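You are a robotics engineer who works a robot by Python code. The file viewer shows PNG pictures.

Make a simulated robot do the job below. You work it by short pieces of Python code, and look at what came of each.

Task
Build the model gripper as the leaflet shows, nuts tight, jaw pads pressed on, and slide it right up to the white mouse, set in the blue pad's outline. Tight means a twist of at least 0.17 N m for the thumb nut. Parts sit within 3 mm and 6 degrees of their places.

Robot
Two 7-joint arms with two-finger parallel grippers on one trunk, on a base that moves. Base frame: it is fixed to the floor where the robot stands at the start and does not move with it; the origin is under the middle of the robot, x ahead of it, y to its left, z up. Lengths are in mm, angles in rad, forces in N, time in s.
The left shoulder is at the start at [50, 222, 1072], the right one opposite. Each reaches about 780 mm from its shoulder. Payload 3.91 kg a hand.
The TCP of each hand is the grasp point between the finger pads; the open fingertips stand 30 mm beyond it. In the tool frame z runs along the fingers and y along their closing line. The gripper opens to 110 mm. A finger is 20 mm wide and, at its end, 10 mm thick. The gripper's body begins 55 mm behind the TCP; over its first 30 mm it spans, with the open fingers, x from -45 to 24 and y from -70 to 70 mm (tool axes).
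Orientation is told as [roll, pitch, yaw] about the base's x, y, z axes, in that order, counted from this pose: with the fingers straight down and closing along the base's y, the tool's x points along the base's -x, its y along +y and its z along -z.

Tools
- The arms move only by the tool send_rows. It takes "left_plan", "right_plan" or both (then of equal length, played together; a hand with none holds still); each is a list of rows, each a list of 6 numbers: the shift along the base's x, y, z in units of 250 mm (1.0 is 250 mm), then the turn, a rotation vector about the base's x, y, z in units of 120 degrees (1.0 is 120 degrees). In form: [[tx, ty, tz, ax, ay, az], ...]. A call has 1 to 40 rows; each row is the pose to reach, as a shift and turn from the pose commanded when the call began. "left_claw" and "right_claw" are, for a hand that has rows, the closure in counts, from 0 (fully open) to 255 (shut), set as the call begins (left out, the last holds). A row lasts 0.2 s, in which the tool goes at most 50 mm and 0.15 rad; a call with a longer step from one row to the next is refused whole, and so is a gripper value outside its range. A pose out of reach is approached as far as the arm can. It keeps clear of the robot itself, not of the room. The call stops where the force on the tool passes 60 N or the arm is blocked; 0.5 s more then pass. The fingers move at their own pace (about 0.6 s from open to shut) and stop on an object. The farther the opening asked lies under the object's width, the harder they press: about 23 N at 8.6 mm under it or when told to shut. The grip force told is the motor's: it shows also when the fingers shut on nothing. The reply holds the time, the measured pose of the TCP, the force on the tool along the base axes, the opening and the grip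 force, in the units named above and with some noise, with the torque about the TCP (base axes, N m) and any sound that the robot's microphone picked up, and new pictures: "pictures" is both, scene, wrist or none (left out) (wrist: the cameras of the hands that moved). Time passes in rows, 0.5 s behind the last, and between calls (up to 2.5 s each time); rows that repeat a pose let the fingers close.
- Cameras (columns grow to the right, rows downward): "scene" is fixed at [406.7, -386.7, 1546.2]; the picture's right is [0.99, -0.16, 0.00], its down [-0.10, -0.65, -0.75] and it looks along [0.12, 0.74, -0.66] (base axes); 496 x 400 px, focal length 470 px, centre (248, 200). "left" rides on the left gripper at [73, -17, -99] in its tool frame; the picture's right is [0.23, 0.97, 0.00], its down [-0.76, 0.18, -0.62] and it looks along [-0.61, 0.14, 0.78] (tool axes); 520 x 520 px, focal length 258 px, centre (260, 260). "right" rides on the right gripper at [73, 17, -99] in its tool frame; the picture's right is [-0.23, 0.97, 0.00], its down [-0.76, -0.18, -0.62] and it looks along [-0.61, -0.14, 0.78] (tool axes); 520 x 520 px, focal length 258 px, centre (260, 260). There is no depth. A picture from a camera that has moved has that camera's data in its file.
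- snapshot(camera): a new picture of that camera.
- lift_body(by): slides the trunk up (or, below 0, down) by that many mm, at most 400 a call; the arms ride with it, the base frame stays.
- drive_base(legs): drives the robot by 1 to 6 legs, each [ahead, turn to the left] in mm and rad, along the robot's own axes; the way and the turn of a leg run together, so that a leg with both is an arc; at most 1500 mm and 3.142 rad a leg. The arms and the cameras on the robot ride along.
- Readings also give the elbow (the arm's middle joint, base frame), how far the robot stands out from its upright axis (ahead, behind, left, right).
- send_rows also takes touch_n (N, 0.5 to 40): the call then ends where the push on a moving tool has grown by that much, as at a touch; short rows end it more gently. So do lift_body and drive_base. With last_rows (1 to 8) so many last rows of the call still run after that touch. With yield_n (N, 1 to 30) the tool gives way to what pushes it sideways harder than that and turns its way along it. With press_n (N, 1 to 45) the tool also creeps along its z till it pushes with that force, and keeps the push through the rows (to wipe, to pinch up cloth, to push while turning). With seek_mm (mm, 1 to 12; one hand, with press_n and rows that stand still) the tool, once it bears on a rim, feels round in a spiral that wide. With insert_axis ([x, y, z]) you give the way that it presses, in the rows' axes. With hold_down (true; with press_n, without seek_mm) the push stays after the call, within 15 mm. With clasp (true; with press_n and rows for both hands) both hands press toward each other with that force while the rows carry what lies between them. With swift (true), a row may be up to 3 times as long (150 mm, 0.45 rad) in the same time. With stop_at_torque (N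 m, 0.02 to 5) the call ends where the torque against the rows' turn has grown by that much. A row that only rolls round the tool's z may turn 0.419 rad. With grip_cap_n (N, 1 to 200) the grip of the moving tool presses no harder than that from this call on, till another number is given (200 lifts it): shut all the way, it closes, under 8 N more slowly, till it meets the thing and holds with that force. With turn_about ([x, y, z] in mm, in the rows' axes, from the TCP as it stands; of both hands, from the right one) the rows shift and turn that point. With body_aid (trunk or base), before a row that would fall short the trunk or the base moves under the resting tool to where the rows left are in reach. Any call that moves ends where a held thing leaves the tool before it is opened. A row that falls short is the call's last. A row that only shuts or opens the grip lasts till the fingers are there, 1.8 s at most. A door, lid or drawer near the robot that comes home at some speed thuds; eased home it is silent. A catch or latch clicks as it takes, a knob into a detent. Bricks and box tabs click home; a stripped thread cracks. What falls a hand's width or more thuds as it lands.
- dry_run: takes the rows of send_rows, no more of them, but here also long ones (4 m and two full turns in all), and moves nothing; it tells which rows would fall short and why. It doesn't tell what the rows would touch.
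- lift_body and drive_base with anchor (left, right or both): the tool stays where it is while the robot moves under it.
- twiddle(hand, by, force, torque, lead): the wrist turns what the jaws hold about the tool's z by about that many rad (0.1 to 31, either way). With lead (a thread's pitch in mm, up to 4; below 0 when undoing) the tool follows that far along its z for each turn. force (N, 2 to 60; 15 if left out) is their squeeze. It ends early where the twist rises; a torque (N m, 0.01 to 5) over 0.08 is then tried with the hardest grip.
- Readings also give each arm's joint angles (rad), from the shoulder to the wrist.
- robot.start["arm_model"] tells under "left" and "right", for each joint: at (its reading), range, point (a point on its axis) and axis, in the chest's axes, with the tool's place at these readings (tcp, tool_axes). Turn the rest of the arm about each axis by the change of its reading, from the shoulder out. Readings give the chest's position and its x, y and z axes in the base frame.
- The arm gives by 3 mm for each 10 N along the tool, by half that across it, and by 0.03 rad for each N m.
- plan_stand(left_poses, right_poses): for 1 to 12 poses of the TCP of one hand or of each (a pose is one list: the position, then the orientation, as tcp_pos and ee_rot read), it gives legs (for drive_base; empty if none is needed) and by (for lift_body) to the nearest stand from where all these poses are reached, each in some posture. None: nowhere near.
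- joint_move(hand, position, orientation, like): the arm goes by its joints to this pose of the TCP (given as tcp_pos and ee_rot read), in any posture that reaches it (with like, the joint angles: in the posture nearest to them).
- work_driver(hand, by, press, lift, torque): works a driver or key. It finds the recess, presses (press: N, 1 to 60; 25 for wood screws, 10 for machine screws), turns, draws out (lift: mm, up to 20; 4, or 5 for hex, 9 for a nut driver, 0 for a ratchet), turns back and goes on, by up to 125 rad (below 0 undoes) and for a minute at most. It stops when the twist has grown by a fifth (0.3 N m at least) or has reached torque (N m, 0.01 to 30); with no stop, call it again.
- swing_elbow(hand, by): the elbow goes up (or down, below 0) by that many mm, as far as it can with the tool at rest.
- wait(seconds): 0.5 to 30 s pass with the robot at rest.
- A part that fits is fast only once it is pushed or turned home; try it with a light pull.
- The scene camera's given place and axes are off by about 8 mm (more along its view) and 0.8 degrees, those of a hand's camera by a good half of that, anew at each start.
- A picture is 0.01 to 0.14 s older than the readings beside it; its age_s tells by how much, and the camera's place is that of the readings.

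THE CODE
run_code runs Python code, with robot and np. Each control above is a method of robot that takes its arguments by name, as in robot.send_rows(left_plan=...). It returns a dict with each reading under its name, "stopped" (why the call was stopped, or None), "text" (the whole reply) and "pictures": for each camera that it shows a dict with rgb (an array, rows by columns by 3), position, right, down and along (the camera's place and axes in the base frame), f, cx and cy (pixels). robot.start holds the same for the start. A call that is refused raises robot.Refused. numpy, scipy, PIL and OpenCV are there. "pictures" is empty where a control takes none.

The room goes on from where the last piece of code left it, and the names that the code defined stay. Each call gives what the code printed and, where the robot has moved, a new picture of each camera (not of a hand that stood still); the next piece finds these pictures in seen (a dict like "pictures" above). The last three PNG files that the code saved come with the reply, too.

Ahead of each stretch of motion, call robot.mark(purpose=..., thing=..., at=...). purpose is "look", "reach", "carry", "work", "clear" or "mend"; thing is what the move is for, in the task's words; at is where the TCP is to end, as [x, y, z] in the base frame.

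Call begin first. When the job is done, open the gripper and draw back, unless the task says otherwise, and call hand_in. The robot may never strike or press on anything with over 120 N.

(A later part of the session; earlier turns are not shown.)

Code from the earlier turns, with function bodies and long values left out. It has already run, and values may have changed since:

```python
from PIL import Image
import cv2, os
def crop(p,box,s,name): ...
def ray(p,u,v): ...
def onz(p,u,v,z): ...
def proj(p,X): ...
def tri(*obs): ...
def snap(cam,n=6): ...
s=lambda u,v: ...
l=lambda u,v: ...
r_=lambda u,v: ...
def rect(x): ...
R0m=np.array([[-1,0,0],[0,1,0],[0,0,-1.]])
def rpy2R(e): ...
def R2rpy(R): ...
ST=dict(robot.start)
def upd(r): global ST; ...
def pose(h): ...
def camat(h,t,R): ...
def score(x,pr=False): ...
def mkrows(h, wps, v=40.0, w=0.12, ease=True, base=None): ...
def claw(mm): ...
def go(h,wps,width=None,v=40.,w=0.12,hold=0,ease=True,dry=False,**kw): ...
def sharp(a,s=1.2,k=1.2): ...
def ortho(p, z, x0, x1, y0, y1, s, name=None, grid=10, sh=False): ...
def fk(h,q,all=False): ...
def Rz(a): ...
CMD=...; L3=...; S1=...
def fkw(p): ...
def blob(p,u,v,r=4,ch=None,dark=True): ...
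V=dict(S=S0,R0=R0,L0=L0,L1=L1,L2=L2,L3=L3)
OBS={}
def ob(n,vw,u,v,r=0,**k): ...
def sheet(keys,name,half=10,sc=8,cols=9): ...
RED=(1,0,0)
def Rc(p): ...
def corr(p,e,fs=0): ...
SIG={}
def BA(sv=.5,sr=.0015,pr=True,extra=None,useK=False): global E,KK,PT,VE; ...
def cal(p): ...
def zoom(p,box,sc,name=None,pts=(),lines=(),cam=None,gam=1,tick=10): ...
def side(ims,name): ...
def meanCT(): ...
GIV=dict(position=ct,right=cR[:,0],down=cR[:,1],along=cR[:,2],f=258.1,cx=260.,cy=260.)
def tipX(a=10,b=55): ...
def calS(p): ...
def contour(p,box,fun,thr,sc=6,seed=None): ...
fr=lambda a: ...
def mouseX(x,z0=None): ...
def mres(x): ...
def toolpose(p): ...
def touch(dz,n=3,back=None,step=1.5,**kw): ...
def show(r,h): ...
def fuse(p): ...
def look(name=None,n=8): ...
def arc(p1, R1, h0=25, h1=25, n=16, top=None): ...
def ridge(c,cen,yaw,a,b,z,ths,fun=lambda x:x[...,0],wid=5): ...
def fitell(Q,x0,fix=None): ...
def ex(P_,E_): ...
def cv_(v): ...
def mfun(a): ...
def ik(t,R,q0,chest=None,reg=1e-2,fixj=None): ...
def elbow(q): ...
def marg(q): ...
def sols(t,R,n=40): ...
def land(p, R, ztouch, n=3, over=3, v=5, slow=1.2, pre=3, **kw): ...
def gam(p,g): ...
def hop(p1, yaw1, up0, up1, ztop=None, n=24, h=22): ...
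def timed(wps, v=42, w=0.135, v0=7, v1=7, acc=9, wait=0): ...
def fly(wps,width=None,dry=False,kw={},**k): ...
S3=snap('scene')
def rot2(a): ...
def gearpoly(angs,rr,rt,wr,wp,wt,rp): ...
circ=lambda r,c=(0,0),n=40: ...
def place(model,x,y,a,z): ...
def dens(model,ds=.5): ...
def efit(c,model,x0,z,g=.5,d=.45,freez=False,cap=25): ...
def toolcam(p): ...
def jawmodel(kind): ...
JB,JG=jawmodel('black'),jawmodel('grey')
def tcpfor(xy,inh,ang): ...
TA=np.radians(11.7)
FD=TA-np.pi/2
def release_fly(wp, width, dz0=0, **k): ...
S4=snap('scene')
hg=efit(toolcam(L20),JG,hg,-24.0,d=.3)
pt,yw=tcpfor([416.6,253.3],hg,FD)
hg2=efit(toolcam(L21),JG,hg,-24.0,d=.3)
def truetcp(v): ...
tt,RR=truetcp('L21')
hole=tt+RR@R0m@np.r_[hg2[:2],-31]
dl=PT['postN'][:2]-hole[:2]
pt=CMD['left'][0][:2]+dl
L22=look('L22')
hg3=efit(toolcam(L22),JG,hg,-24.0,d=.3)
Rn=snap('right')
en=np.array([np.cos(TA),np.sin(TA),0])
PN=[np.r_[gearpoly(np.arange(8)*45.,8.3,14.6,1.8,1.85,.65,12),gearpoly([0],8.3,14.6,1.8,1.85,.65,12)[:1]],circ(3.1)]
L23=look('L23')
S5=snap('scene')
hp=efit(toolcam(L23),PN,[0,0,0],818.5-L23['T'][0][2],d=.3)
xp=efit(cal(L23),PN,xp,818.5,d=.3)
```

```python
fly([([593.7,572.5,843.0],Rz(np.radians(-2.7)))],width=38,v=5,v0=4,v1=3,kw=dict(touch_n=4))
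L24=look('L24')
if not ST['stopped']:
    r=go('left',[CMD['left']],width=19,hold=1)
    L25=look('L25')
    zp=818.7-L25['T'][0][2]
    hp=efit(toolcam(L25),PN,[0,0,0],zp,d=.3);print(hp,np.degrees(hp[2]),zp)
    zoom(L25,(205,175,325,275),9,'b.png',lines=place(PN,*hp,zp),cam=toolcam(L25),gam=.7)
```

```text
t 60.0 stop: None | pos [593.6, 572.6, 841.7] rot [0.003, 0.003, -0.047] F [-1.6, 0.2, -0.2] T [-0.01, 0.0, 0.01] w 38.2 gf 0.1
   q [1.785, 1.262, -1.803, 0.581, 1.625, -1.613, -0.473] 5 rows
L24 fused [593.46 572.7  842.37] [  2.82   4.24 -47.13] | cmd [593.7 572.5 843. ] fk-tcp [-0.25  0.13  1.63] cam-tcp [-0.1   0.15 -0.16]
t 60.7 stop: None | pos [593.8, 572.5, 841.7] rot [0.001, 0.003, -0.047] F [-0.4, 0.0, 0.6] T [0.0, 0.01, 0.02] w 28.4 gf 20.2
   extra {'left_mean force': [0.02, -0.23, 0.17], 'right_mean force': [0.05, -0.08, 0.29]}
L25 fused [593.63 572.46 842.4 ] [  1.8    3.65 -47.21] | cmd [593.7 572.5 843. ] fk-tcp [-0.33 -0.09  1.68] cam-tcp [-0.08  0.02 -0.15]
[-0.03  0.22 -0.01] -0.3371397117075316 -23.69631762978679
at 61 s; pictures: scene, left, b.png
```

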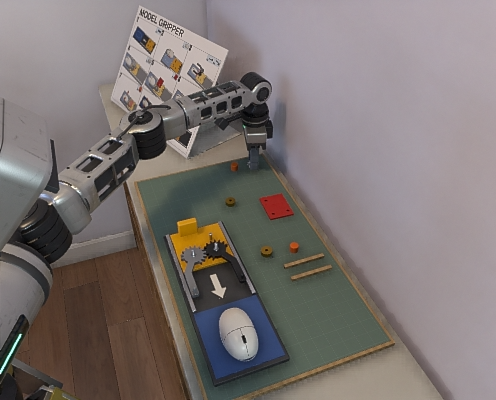

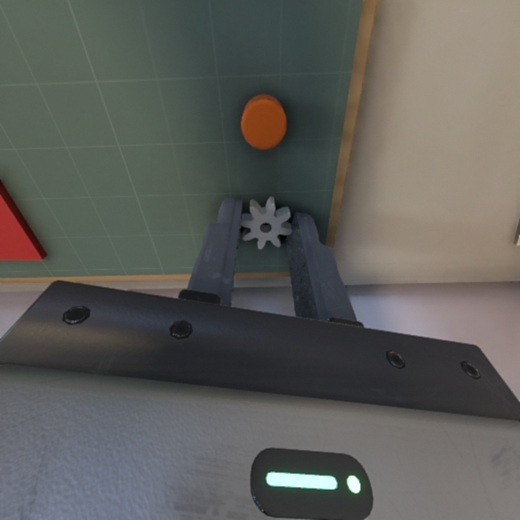

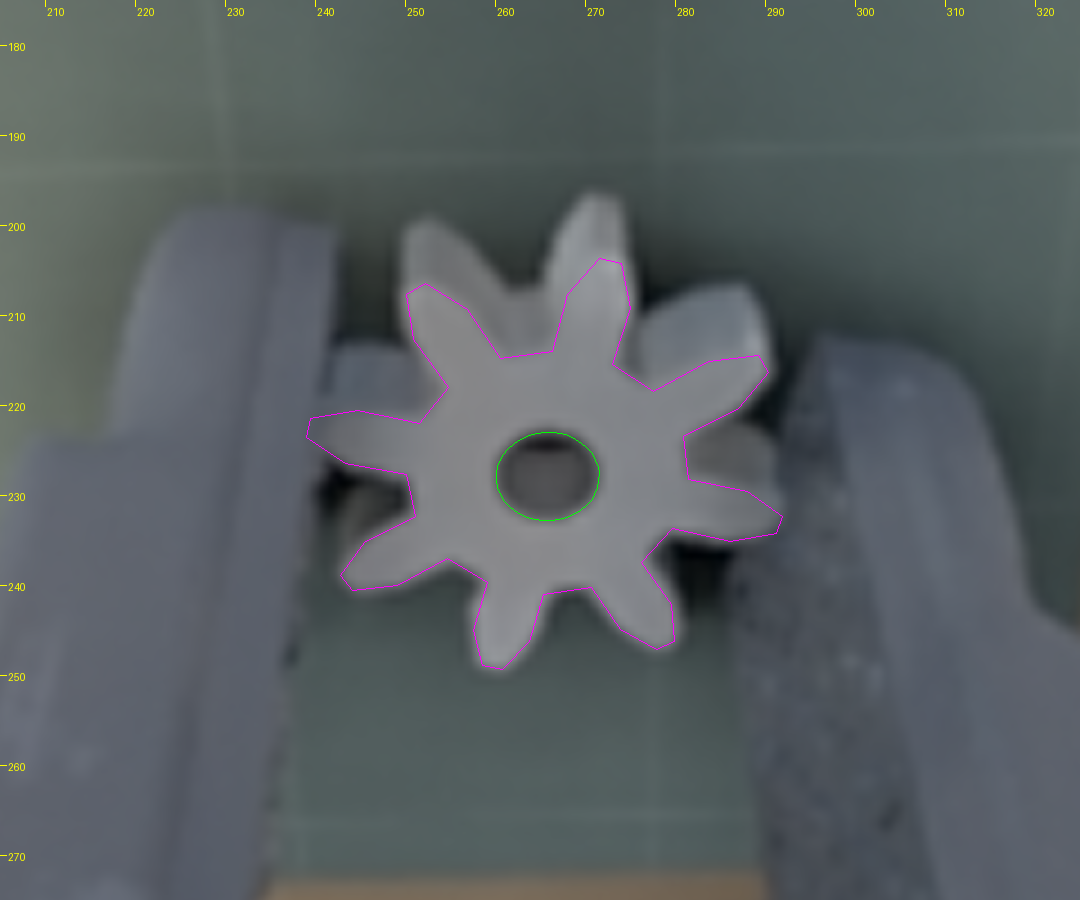

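```python
hp=efit(toolcam(L25),PN,hp,-23.4,d=.3)
pt,yw=tcpfor(PT['pin'][:2],hp,FD-np.radians(.8));print(hp,pt,np.degrees(yw))
robot.mark(purpose='carry',thing='white pinion',at=[float(pt[0]),float(pt[1]),863])
fly(hop(np.r_[pt,916],yw,860,916,ztop=935),v0=7)
L26=look('L26')
c=cal(L26)
hp2=efit(toolcam(L26),PN,hp,-23.4,d=.3);print(hp2,np.degrees(hp2[2]))
zoom(L26,(160,130,340,300),7,'a.png',pts=[PT['postF'],PT['pin'],PT['postN']],lines=place(JB,463.9,263.2,np.radians(-77.8),839)+place(JG,416.3,253.3,np.radians(-78.4),839),cam=c,gam=.8);
```

```text
[-0.21  0.17 -0.01] [456.27 298.93] -78.74033100193917
t 64.2 stop: None | pos [456.6, 298.3, 915.0] rot [0.006, 0.006, -1.374] F [-0.2, -0.4, -0.4] T [0.0, -0.01, 0.03] w 28.4 gf 20.5
   q [1.957, 1.592, -1.566, 2.103, 1.765, -1.911, -0.569] 15 rows
L26 fused [455.96 298.52 915.96] [    3.84     5.01 -1374.14] | cmd [456.27 298.93 916.  ] fk-tcp [-0.92  0.32  1.72] cam-tcp [-0.82  0.31  0.72]
[-0.36  0.1   0.  ] 0.014988843342023122
at 64 s; pictures: scene, left, a.png
```

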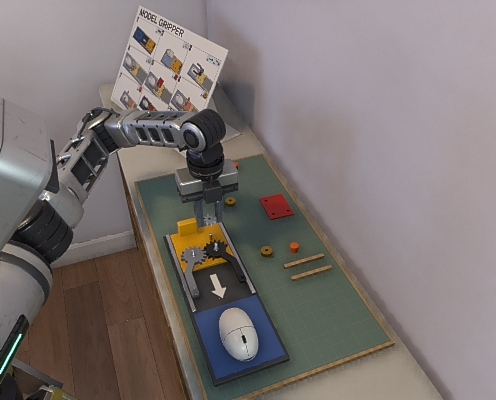

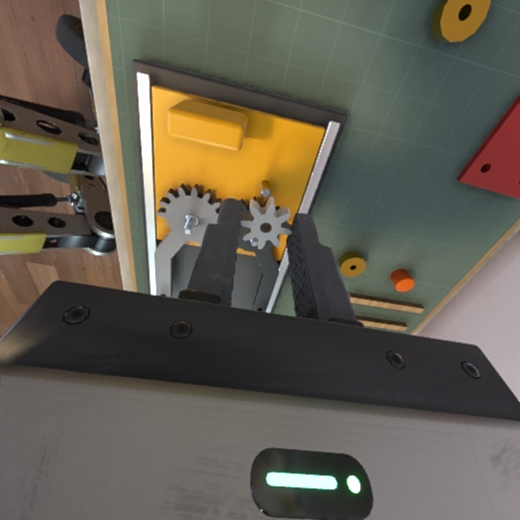

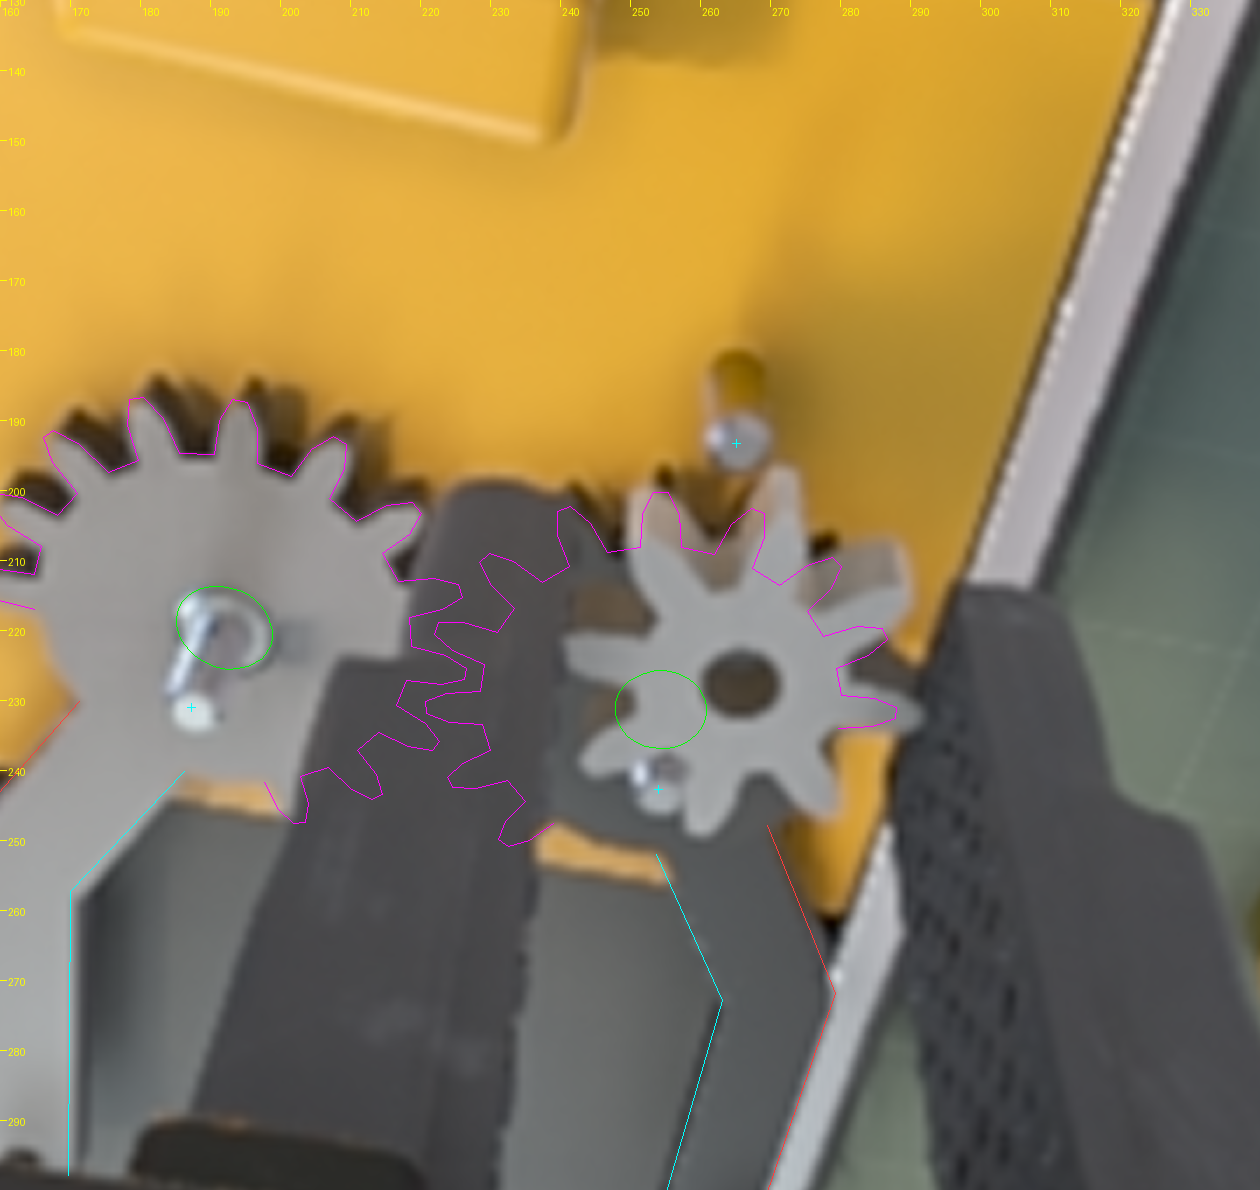

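```python
ob('pin','L26',265.3,193.6);ob('postN','L26',187.5,231.5);ob('postF','L26',254,243.4);ob('nutA','L26',464.5,12.5,11,ch=RED);ob('nutB','L26',353,266.7,5,ch=RED);ob('redH2','L26',486,168,8,ch=RED);SIG[('redH2','L26')]=.7
OBS[('pinion','L23')]=tuple(proj(cal(L23),np.r_[xp[:2],818.5]))
BA(sv=.45,sr=.0012,extra=ex,pr=1)
tt,RR=truetcp('L26');print(tt,R2rpy(RR))
hp2=efit(toolcam(L26),PN,hp,-23.4,d=.3)
hole=tt+RR@R0m@np.r_[hp2[:2],-31];dl=PT['pin'][:2]-hole[:2];print(hp2,hole,dl)
assert np.linalg.norm(dl)<1.5
pt=CMD['left'][0][:2]+dl
fly([(np.r_[pt,885],Rz(yw-.005))],v=14,v0=8,v1=6)
r=land(pt,Rz(yw-.005),863,n=6,pre=19,over=3,slow=2,v=3)
L27=look('L27')
zoom(L27,(160,150,340,320),7,'a.png',gam=.8);
```

```text
cost 29.77790965164545 n 102 rms 0.2106515875897428 K [-0.  0.]
S [ 12.39   1.34 -12.27] [-0.18  0.34 -0.29]
R [-0.92 -2.45 -5.16] [0.39 0.29 0.04]
L [-2.5  -0.59  3.1 ] [-0.04 -0.37 -0.03]
L sd [0.28 0.36 0.53] [0.08 0.06 0.06]
blackH [624.26 135.55 818.14] [0.35 0.43 0.76]
blueFF [555.36  15.01 823.19] [0.5  0.39 0.88]
blueFN [433.32 -10.78 823.13] [0.51 0.42 0.84]
greyH [614.1   39.46 818.18] [0.37 0.35 0.74]
leafBR [424.32 636.03 803.35] [0.49 0.56 1.1 ]
matFL [293.27 544.09 809.51] [0.96 0.99 3.56]
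matFR [623.59 615.32 809.05] [1.84 1.31 2.49]
nutA [514.49 425.03 824.55] [0.3  0.23 0.72]
nutB [568.56 256.8  824.58] [0.39 0.36 0.71]
padA [542.93 561.37 825.12] [0.58 0.44 0.88]
padB [628.58 259.97 825.24] [0.59 0.51 0.87]
pin [456.39 299.19 848.11] [0.29 0.27 0.82]
pinion [593.61 571.82 818.39] [0.57 0.4  0.93]
postF [463.82 263.26 854.94] [0.34 0.37 0.86]
postN [416.25 253.31 855.27] [0.29 0.37 0.82]
redH1 [598.65 421.31 815.46] [0.83 0.39 1.06]
redH2 [606.81 373.38 815.35] [0.71 0.44 0.9 ]
redH3 [642.78 379.5  815.49] [1.29 0.73 1.36]
yelBF [476.33 348.5  829.34] [0.66 0.64 1.49]
yelBN [371.32 326.51 830.53] [0.66 0.66 1.32]
yelFN [393.7  218.04 831.17] [0.32 0.39 0.77]
bad [(('matFR', 'S'), array([-1.2 ,  0.35]))]
[455.91 298.66 915.77] [ 0.    0.01 -1.37]
[-0.37  0.07  0.  ] [455.99 299.22 884.77] [ 0.4  -0.03]
t 65.3 stop: None | pos [456.8, 298.7, 884.4] rot [0.004, 0.005, -1.381] F [-0.3, 0.4, 0.0] T [-0.02, 0.0, -0.01] w 28.4 gf 20.5
   q [1.89, 1.625, -1.609, 2.136, 1.705, -1.819, -0.592] 4 rows
t 68.4 stop: stopped in row 12 (left hand): the force on the tool changed by as much as was asked; the commanded pose now lies on the row's line, as far along as the tool got | pos [456.2, 297.9, 861.7] rot [0.003, 0.003, -1.381] F [-0.3, 0.0, 0.4] T [-0.02, 0.03, -0.02] w 28.4 gf 20.4
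L27 fused [456.24 298.38 862.7 ] [    2.59     3.36 -1380.92] | cmd [456.67 298.91 863.04] fk-tcp [0.34 0.88 2.23] cam-tcp [-0.4   0.35  0.06]
at 68 s; pictures: scene, left, a.png
```

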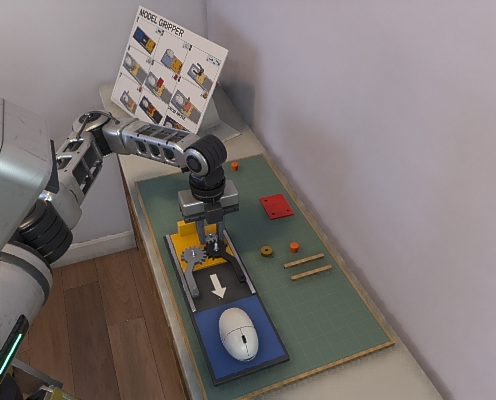

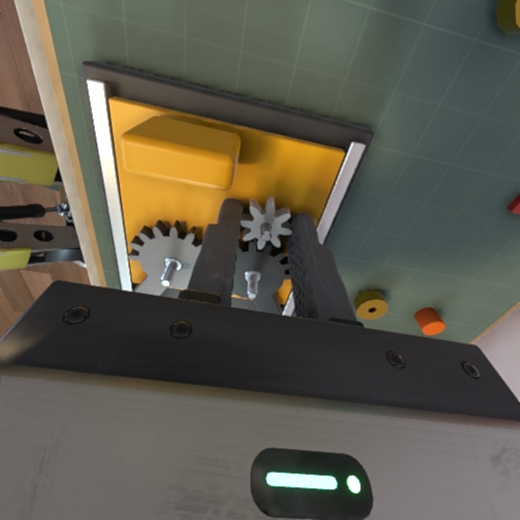

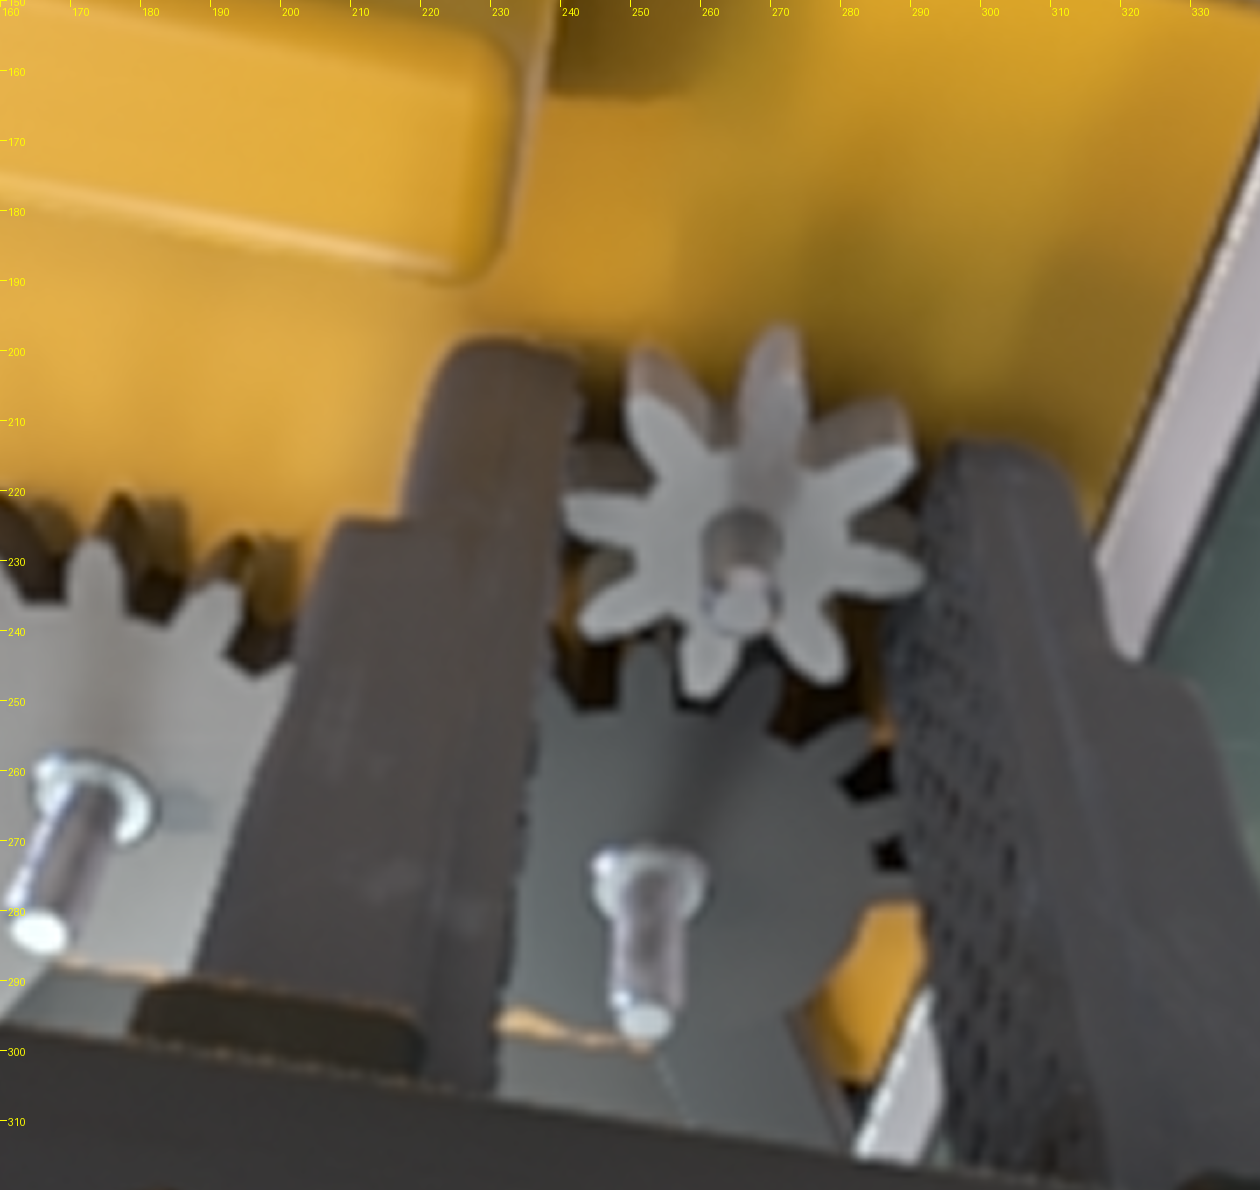

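```python
a=ortho(cv_('L4'),815.4,570,670,345,450,6,'a.png',10);b=ortho(cv_('L3'),815.4,570,670,345,450,6,'b.png',10)
side([Image.open('a.png'),Image.open('b.png')],'a.png');os.remove('b.png')
```

```text
at 68 s; pictures: a.png
```

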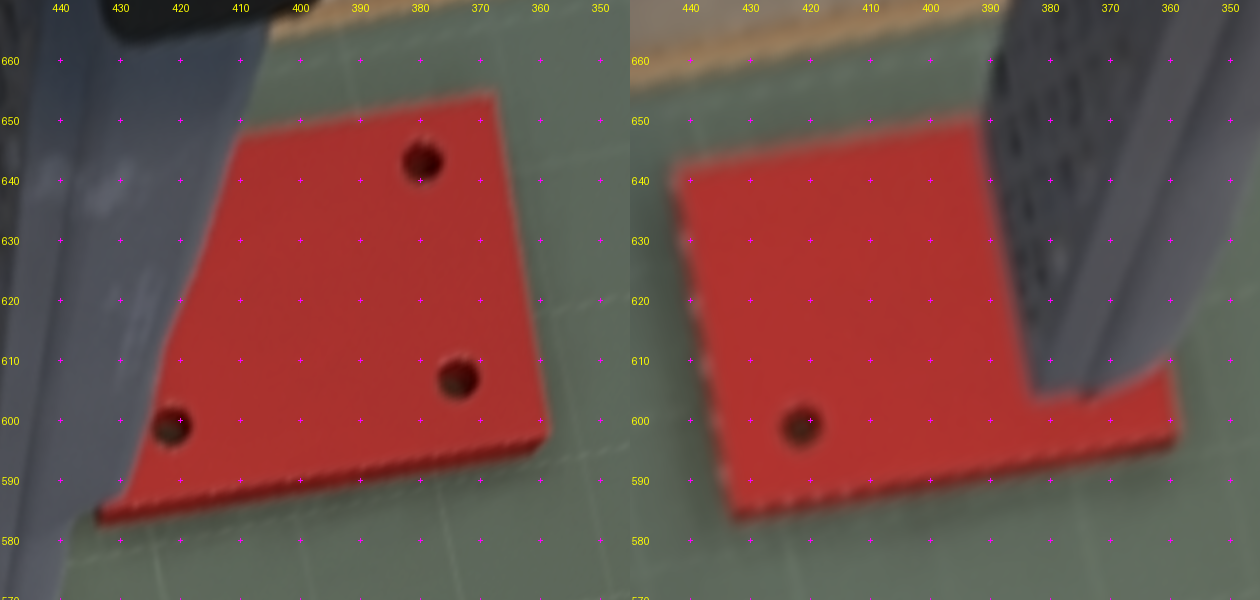

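```python
robot.mark(purpose='reach',thing='red cover plate',at=[620.2,400.9,842])
release_fly(hop([620.2,400.9,868],np.radians(9.1),897,885,ztop=915),37,dz0=0)
L28=look('L28');S6=snap('scene')
PL=[np.array([[-29.1,-38.3],[29.1,-38.3],[29.1,38.3],[-29.1,38.3],[-29.1,-38.3]]),circ(3.4,(-18.25,24.25)),circ(3.4,(-18.25,-24.25)),circ(3.4,(18.25,-24.25))]
xr=efit(cal(L28),PL,[620.2,400.9,np.radians(9.1)],815.4,d=.3);print(xr,np.degrees(xr[2]))
zoom(L28,(170,130,360,280),7,'a.png',lines=place(PL,*xr,815.4),cam=cal(L28))
zoom(S6,(160,210,270,320),9,'b.png',gam=.8);
```

```text
t 72.9 stop: None | pos [621.2, 401.4, 867.9] rot [0.001, 0.004, 0.158] F [-0.8, 0.9, -0.1] T [0.0, -0.03, 0.0] w 37.2 gf 0.0
   q [1.744, 1.278, -1.611, 1.213, 1.574, -1.71, 0.36] 19 rows
L28 fused [620.98 400.62 867.62] [  1.04   4.47 161.18] | cmd [620.2 400.9 868. ] fk-tcp [-0.   -1.29 -0.01] cam-tcp [-0.77 -0.76 -0.98]
[619.84 400.62   0.18] 10.43488217608053
at 73 s; pictures: scene, left, a.png, b.png
```

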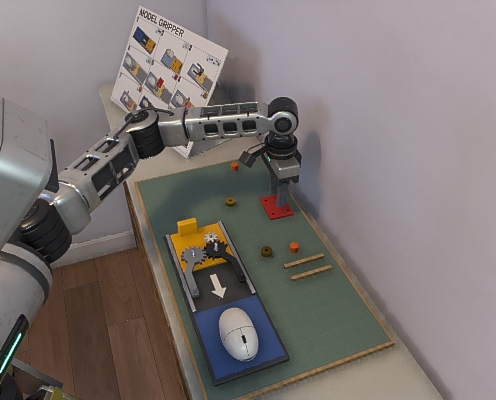

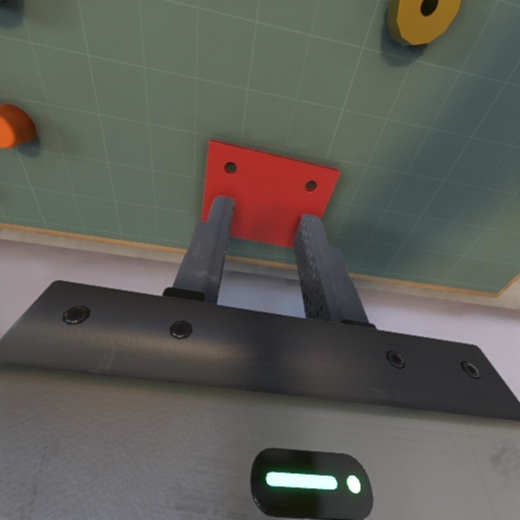

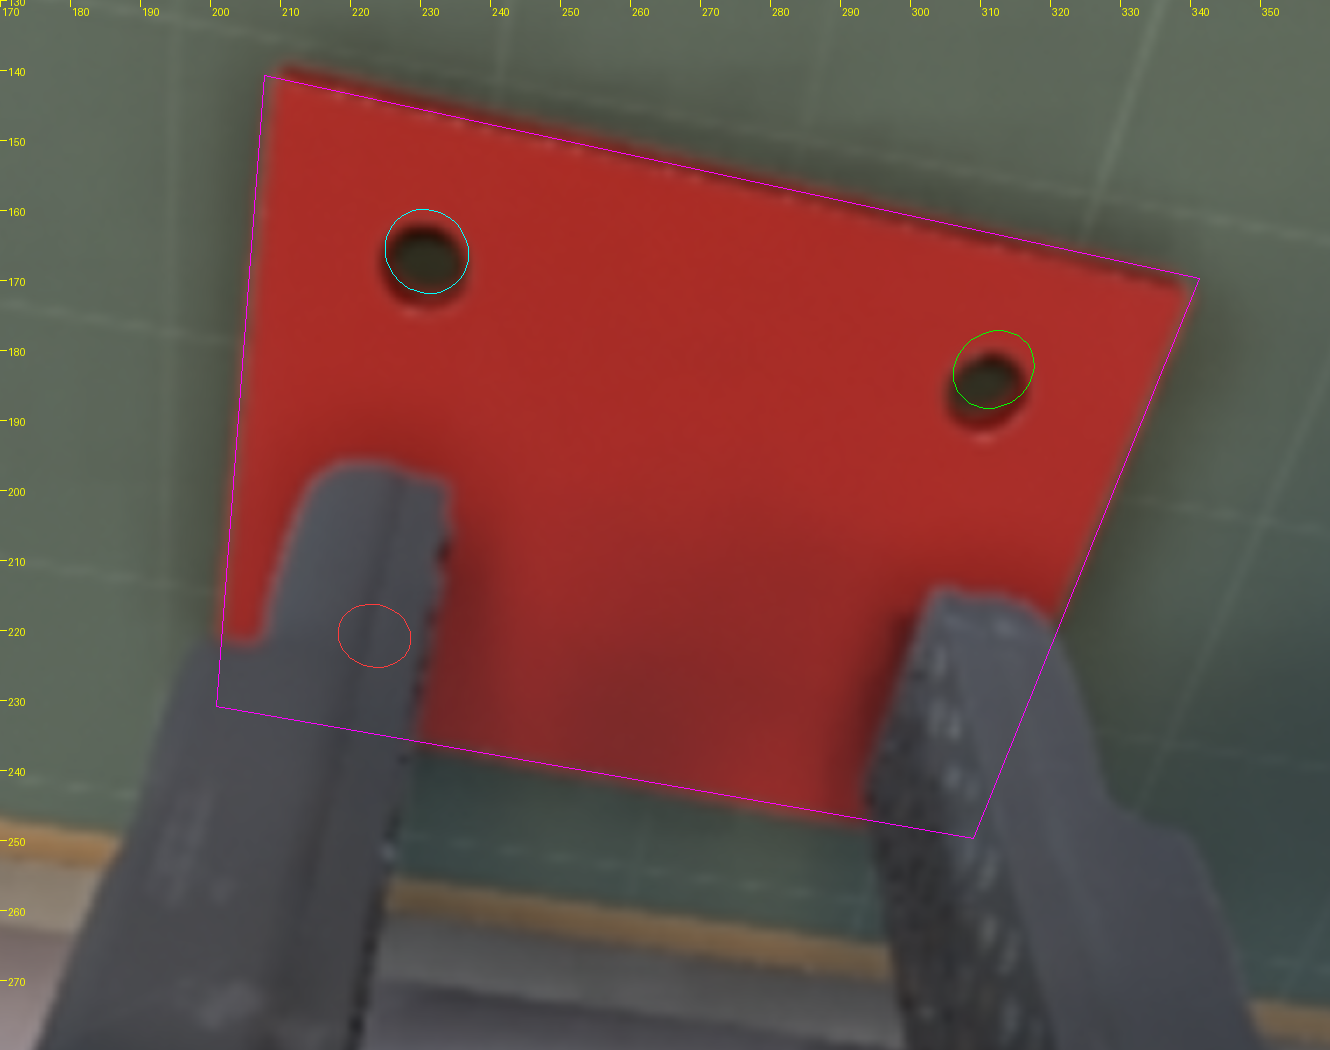

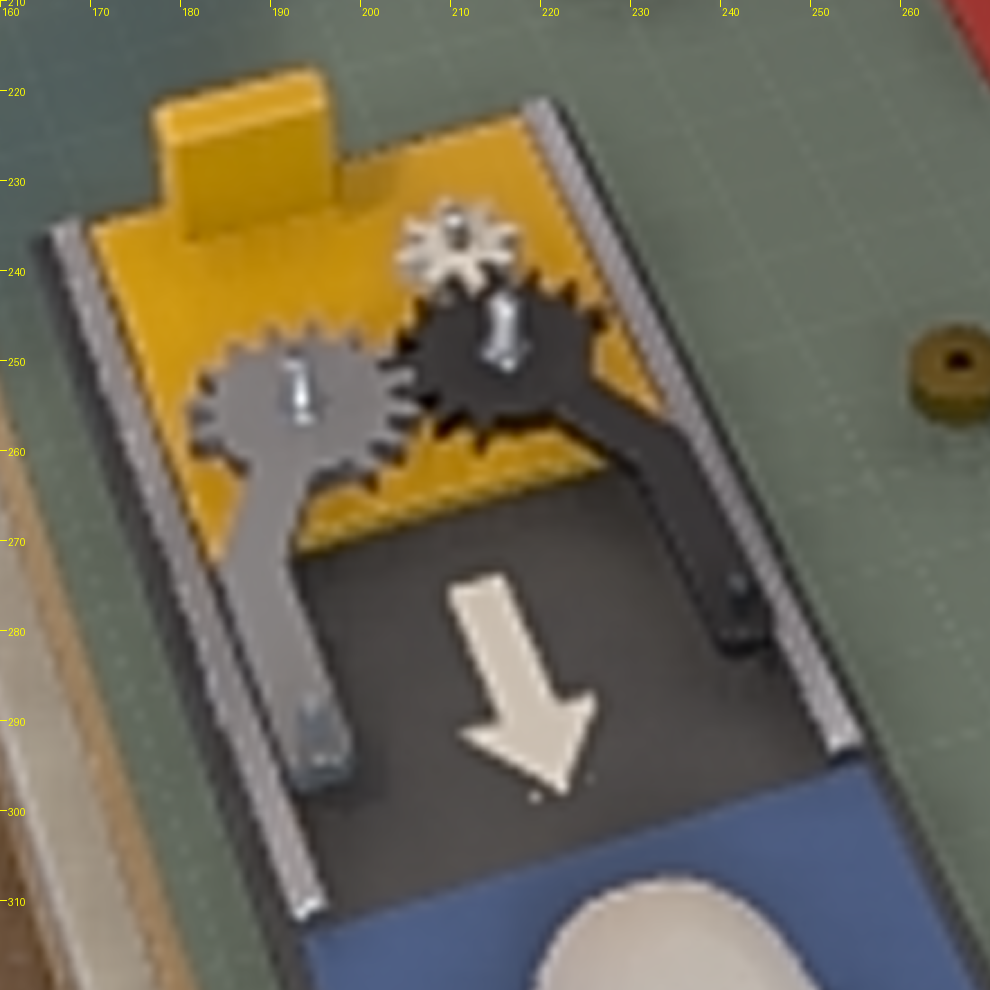

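```python
c=cal(L28);h2=onz(c,230.3,167.9,815.2);h1=onz(c,310.8,185.8,815.2);d_=h1-h2;ang=np.arctan2(d_[1],d_[0])-np.pi/2
cen_=(h1+h2)[:2]/2+rot2(ang)@[18.25,0];print(h1,h2,np.linalg.norm(d_),np.degrees(ang),cen_)
pt=CMD['left'][0][:2]+cen_-L28['T'][0][:2]-rot2(ang)@[1,0];print(pt)
r=land(pt,Rz(np.radians(9.3)),841.3,n=3,pre=3,over=2,slow=1,v=4,left_claw=claw(88))
L29=look('L29')
if r['stopped'] and abs(L29['T'][0][2]-841.3)<1.5:
    r=go('left',[(CMD['left'][0]+[0,0,.6],None)],width=64,hold=1)
    L30=look('L30')
    side([zoom(p,(170,150,360,300),4) for p in (L29,L30)],'a.png')
```

```text
[599.39 421.42 815.2 ] [607.5  373.39 815.2 ] 48.71372421603664 9.582651492427242 [621.44 400.44]
[619.67 400.55]
t 75.7 stop: stopped in row 11 (left hand): the force on the tool changed by as much as was asked; the commanded pose now lies on the row's line, as far along as the tool got | pos [619.7, 400.2, 842.8] rot [0.0, 0.004, 0.158] F [0.9, 1.4, -0.1] T [-0.01, 0.01, 0.01] w 88.0 gf 0.1
L29 fused [619.56 399.78 842.13] [  0.28   4.36 160.42] | cmd [619.67 400.55 842.31] fk-tcp [ 0.34 -1.14 -0.82] cam-tcp [-1.02  0.3  -1.08]
t 76.5 stop: None | pos [619.5, 401.0, 841.8] rot [0.0, 0.004, 0.158] F [0.5, 0.0, 0.6] T [0.0, -0.01, -0.02] w 75.1 gf 22.9
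L30 fused [619.69 400.53 841.8 ] [  0.04   5.13 159.86] | cmd [619.67 400.55 842.91] fk-tcp [ 0.67 -0.87  0.08] cam-tcp [-0.38 -0.34 -0.13]
at 76 s; pictures: scene, left, a.png
```

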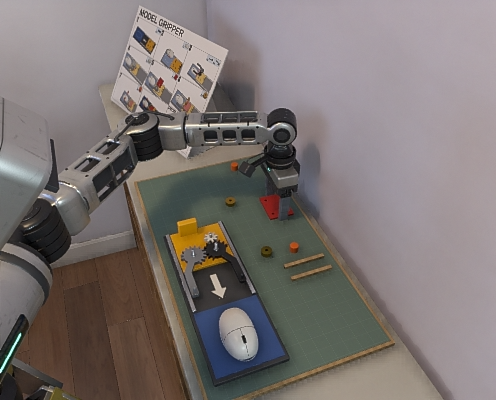

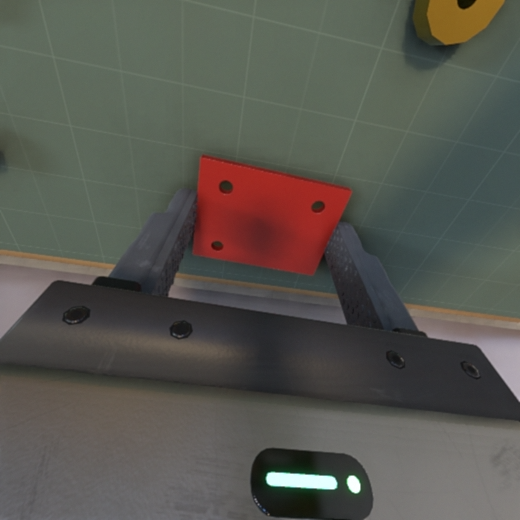

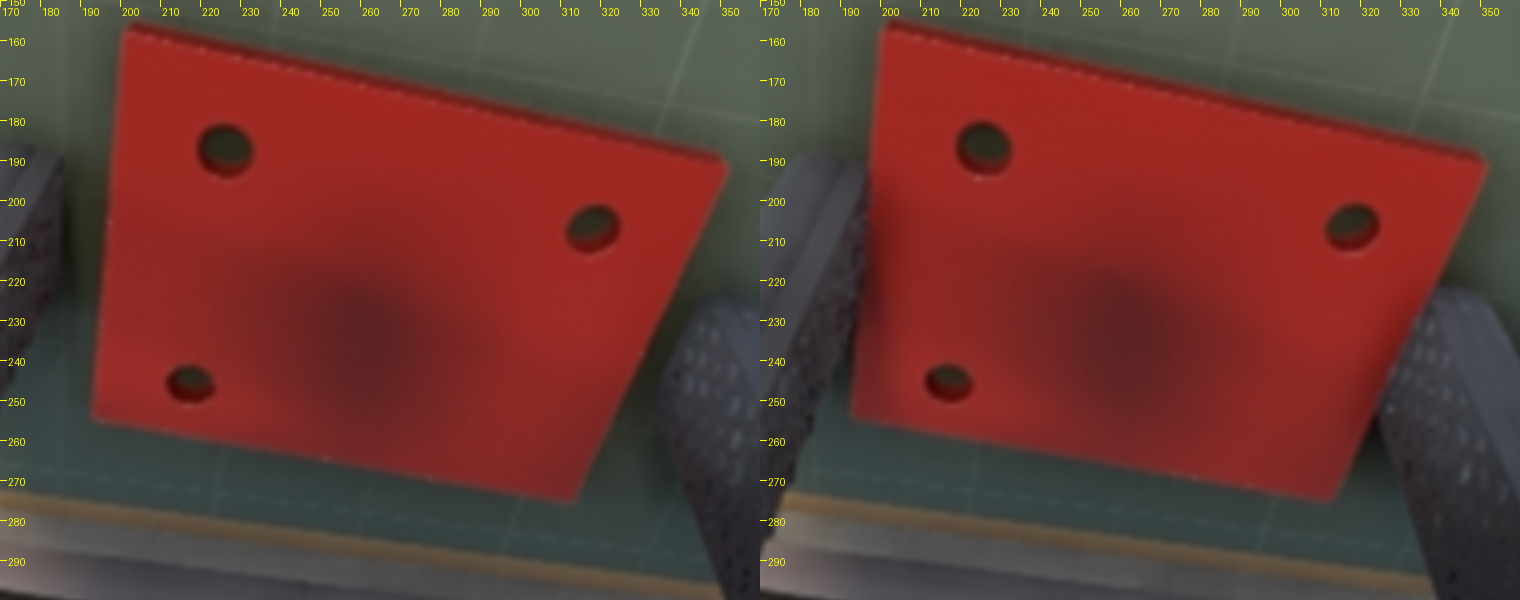

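```python
def rigid(A_,B_):
    a,b=A_.mean(0),B_.mean(0);H_=(A_-a).T@(B_-b);th_=np.arctan2(H_[0,1]-H_[1,0],H_[0,0]+H_[1,1]);t=b-rot2(th_)@a
    return t,th_,(A_@rot2(th_).T+t-B_)
tc=toolcam(L30)
HH=np.array([efit(tc,[circ(3.4)],[*onz(tc,*uv,-26.6)[:2],0],-26.6,d=.3)[:2] for uv in((318,206.5),(225.9,186.8),(217.2,245.5))]);print(HH)
TG=np.array([PT[n][:2] for n in('postN','postF','pin')])
pt,yw,res_=rigid(HH,TG);print(pt,np.degrees(yw),res_)
robot.mark(purpose='carry',thing='red cover plate',at=[float(pt[0]),float(pt[1]),870])
fly(hop(np.r_[pt,925],yw,858,925,ztop=940),v0=5)
L31=look('L31');c=cal(L31)
zoom(L31,(170,110,370,300),7,'a.png',pts=[PT['postF'],PT['pin'],PT['postN']],lines=[proj(tc,q) for h in HH for q in place([circ(3.4)],*h,0,-26.6)],cam=c,gam=.8);
```

```text
[[-16.99  24.28]
 [-16.68 -24.35]
 [ 19.94 -24.17]]
[436.66 274.8 ] 101.46398227695849 [[-0.01  0.01]
 [ 0.02  0.04]
 [-0.01 -0.05]]
t 80.1 stop: None | pos [436.9, 275.3, 923.9] rot [0.001, 0.006, 1.771] F [0.0, 0.5, 0.8] T [0.02, -0.01, 0.03] w 75.1 gf 22.5
   q [1.812, 1.578, -1.375, 2.187, 1.834, -1.92, 2.69] 17 rows
L31 fused [436.83 275.   924.  ] [  -0.36    5.08 1771.68] | cmd [436.66 274.8  925.  ] fk-tcp [ 0.19 -0.88  0.35] cam-tcp [-0.55  0.31 -0.18]
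at 80 s; pictures: scene, left, a.png
```

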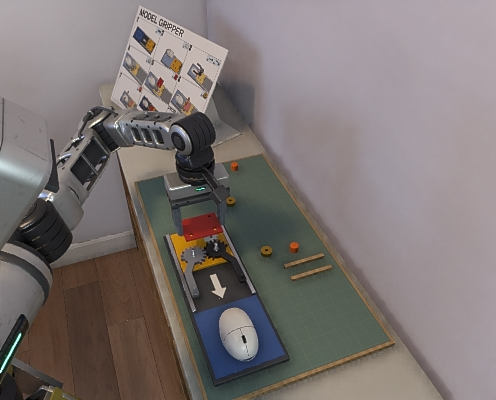

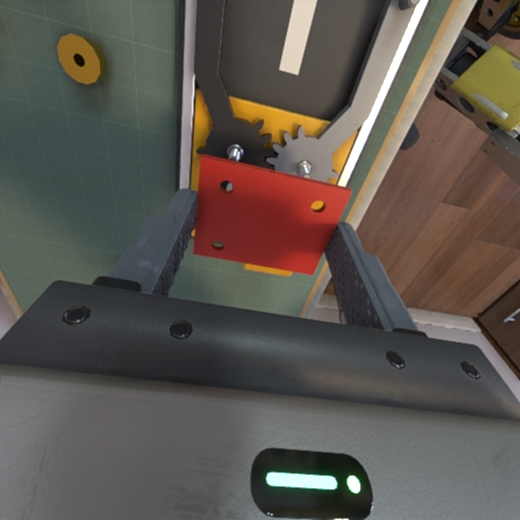

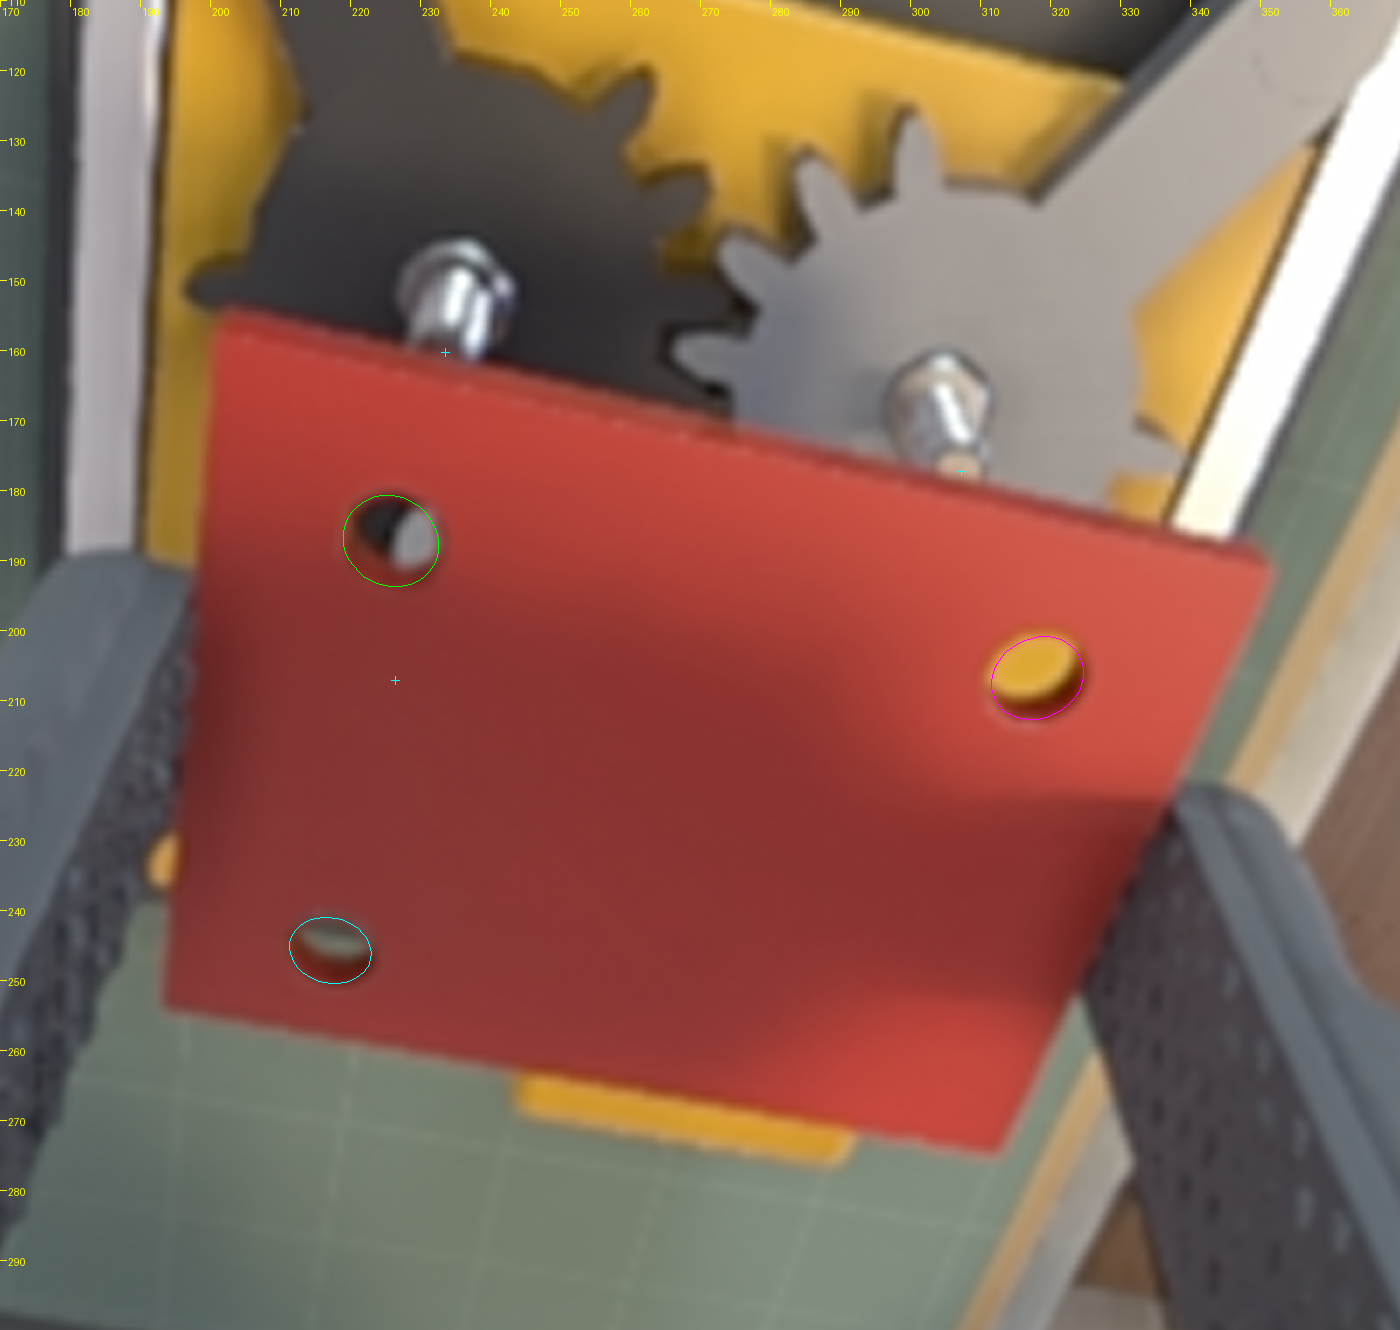

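```python
ob('nutB','L31',79,60,9,ch=RED);ob('postN','L31',307.3,177.4);SIG[('postN','L31')]=.6
for J,x0 in((JB,[464,263.2,FD]),(JG,[416.3,253.3,FD])):
    xs=efit(c,J,x0,839,d=.3);print(xs,np.degrees(xs[2]))
BA(sv=.45,sr=.0012,extra=ex,pr=0)
tt,RR=truetcp('L31');print(tt,R2rpy(RR)*1000)
tc=toolcam(L31);HH2=np.array([efit(tc,[circ(3.4)],[*h,0],-26.6,d=.3)[:2] for h in HH]);print(HH2)
Hm=(HH+HH2)/2
W_=np.array([(tt+RR@R0m@np.r_[h,-30])[:2] for h in Hm]);TG=np.array([PT[n][:2] for n in('postN','postF','pin')]);print(TG-W_)
dl=(TG-W_).mean(0);assert np.linalg.norm(dl)<1.5
pt=CMD['left'][0][:2]+dl
Rp=rpy2R([0,-.003,yw])
fly([(np.r_[pt,890],Rp)],v=14,v0=8,v1=5)
r=land(pt,Rp,870,n=6,pre=18,over=3,slow=1.8,v=3)
L32=look('L32')
zoom(L32,(170,110,370,300),7,'a.png',gam=.8);
```

```text
[463.81 262.66  -1.35] -77.26159452017716
[417.06 253.22  -1.36] -77.89440374823195
[436.79 275.05 924.03] [  -0.37    4.99 1771.81]
[[-17.12  24.04]
 [-16.71 -24.27]
 [ 20.02 -23.88]]
[[-0.29 -0.02]
 [-0.16 -0.13]
 [ 0.01 -0.08]]
t 81.2 stop: None | pos [436.3, 273.2, 889.3] rot [0.001, 0.006, 1.77] F [-0.9, 0.4, 0.4] T [-0.01, 0.0, -0.03] w 75.1 gf 23.1
   q [1.737, 1.614, -1.428, 2.231, 1.759, -1.813, 2.67] 4 rows
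t 82.5 stop: stopped in row 4 (left hand): the force on the tool changed by as much as was asked; the commanded pose now lies on the row's line, as far along as the tool got | pos [437.4, 273.8, 886.5] rot [0.0, 0.006, 1.77] F [0.2, 0.3, 1.2] T [-0.02, -0.05, 0.02] w 75.1 gf 22.6
L32 fused [437.17 273.25 887.08] [  -1.07    5.43 1769.84] | cmd [436.51 274.72 887.06] fk-tcp [ 0.11 -1.08  0.97] cam-tcp [-0.99 -0.27  0.56]
at 83 s; pictures: scene, left, a.png
```

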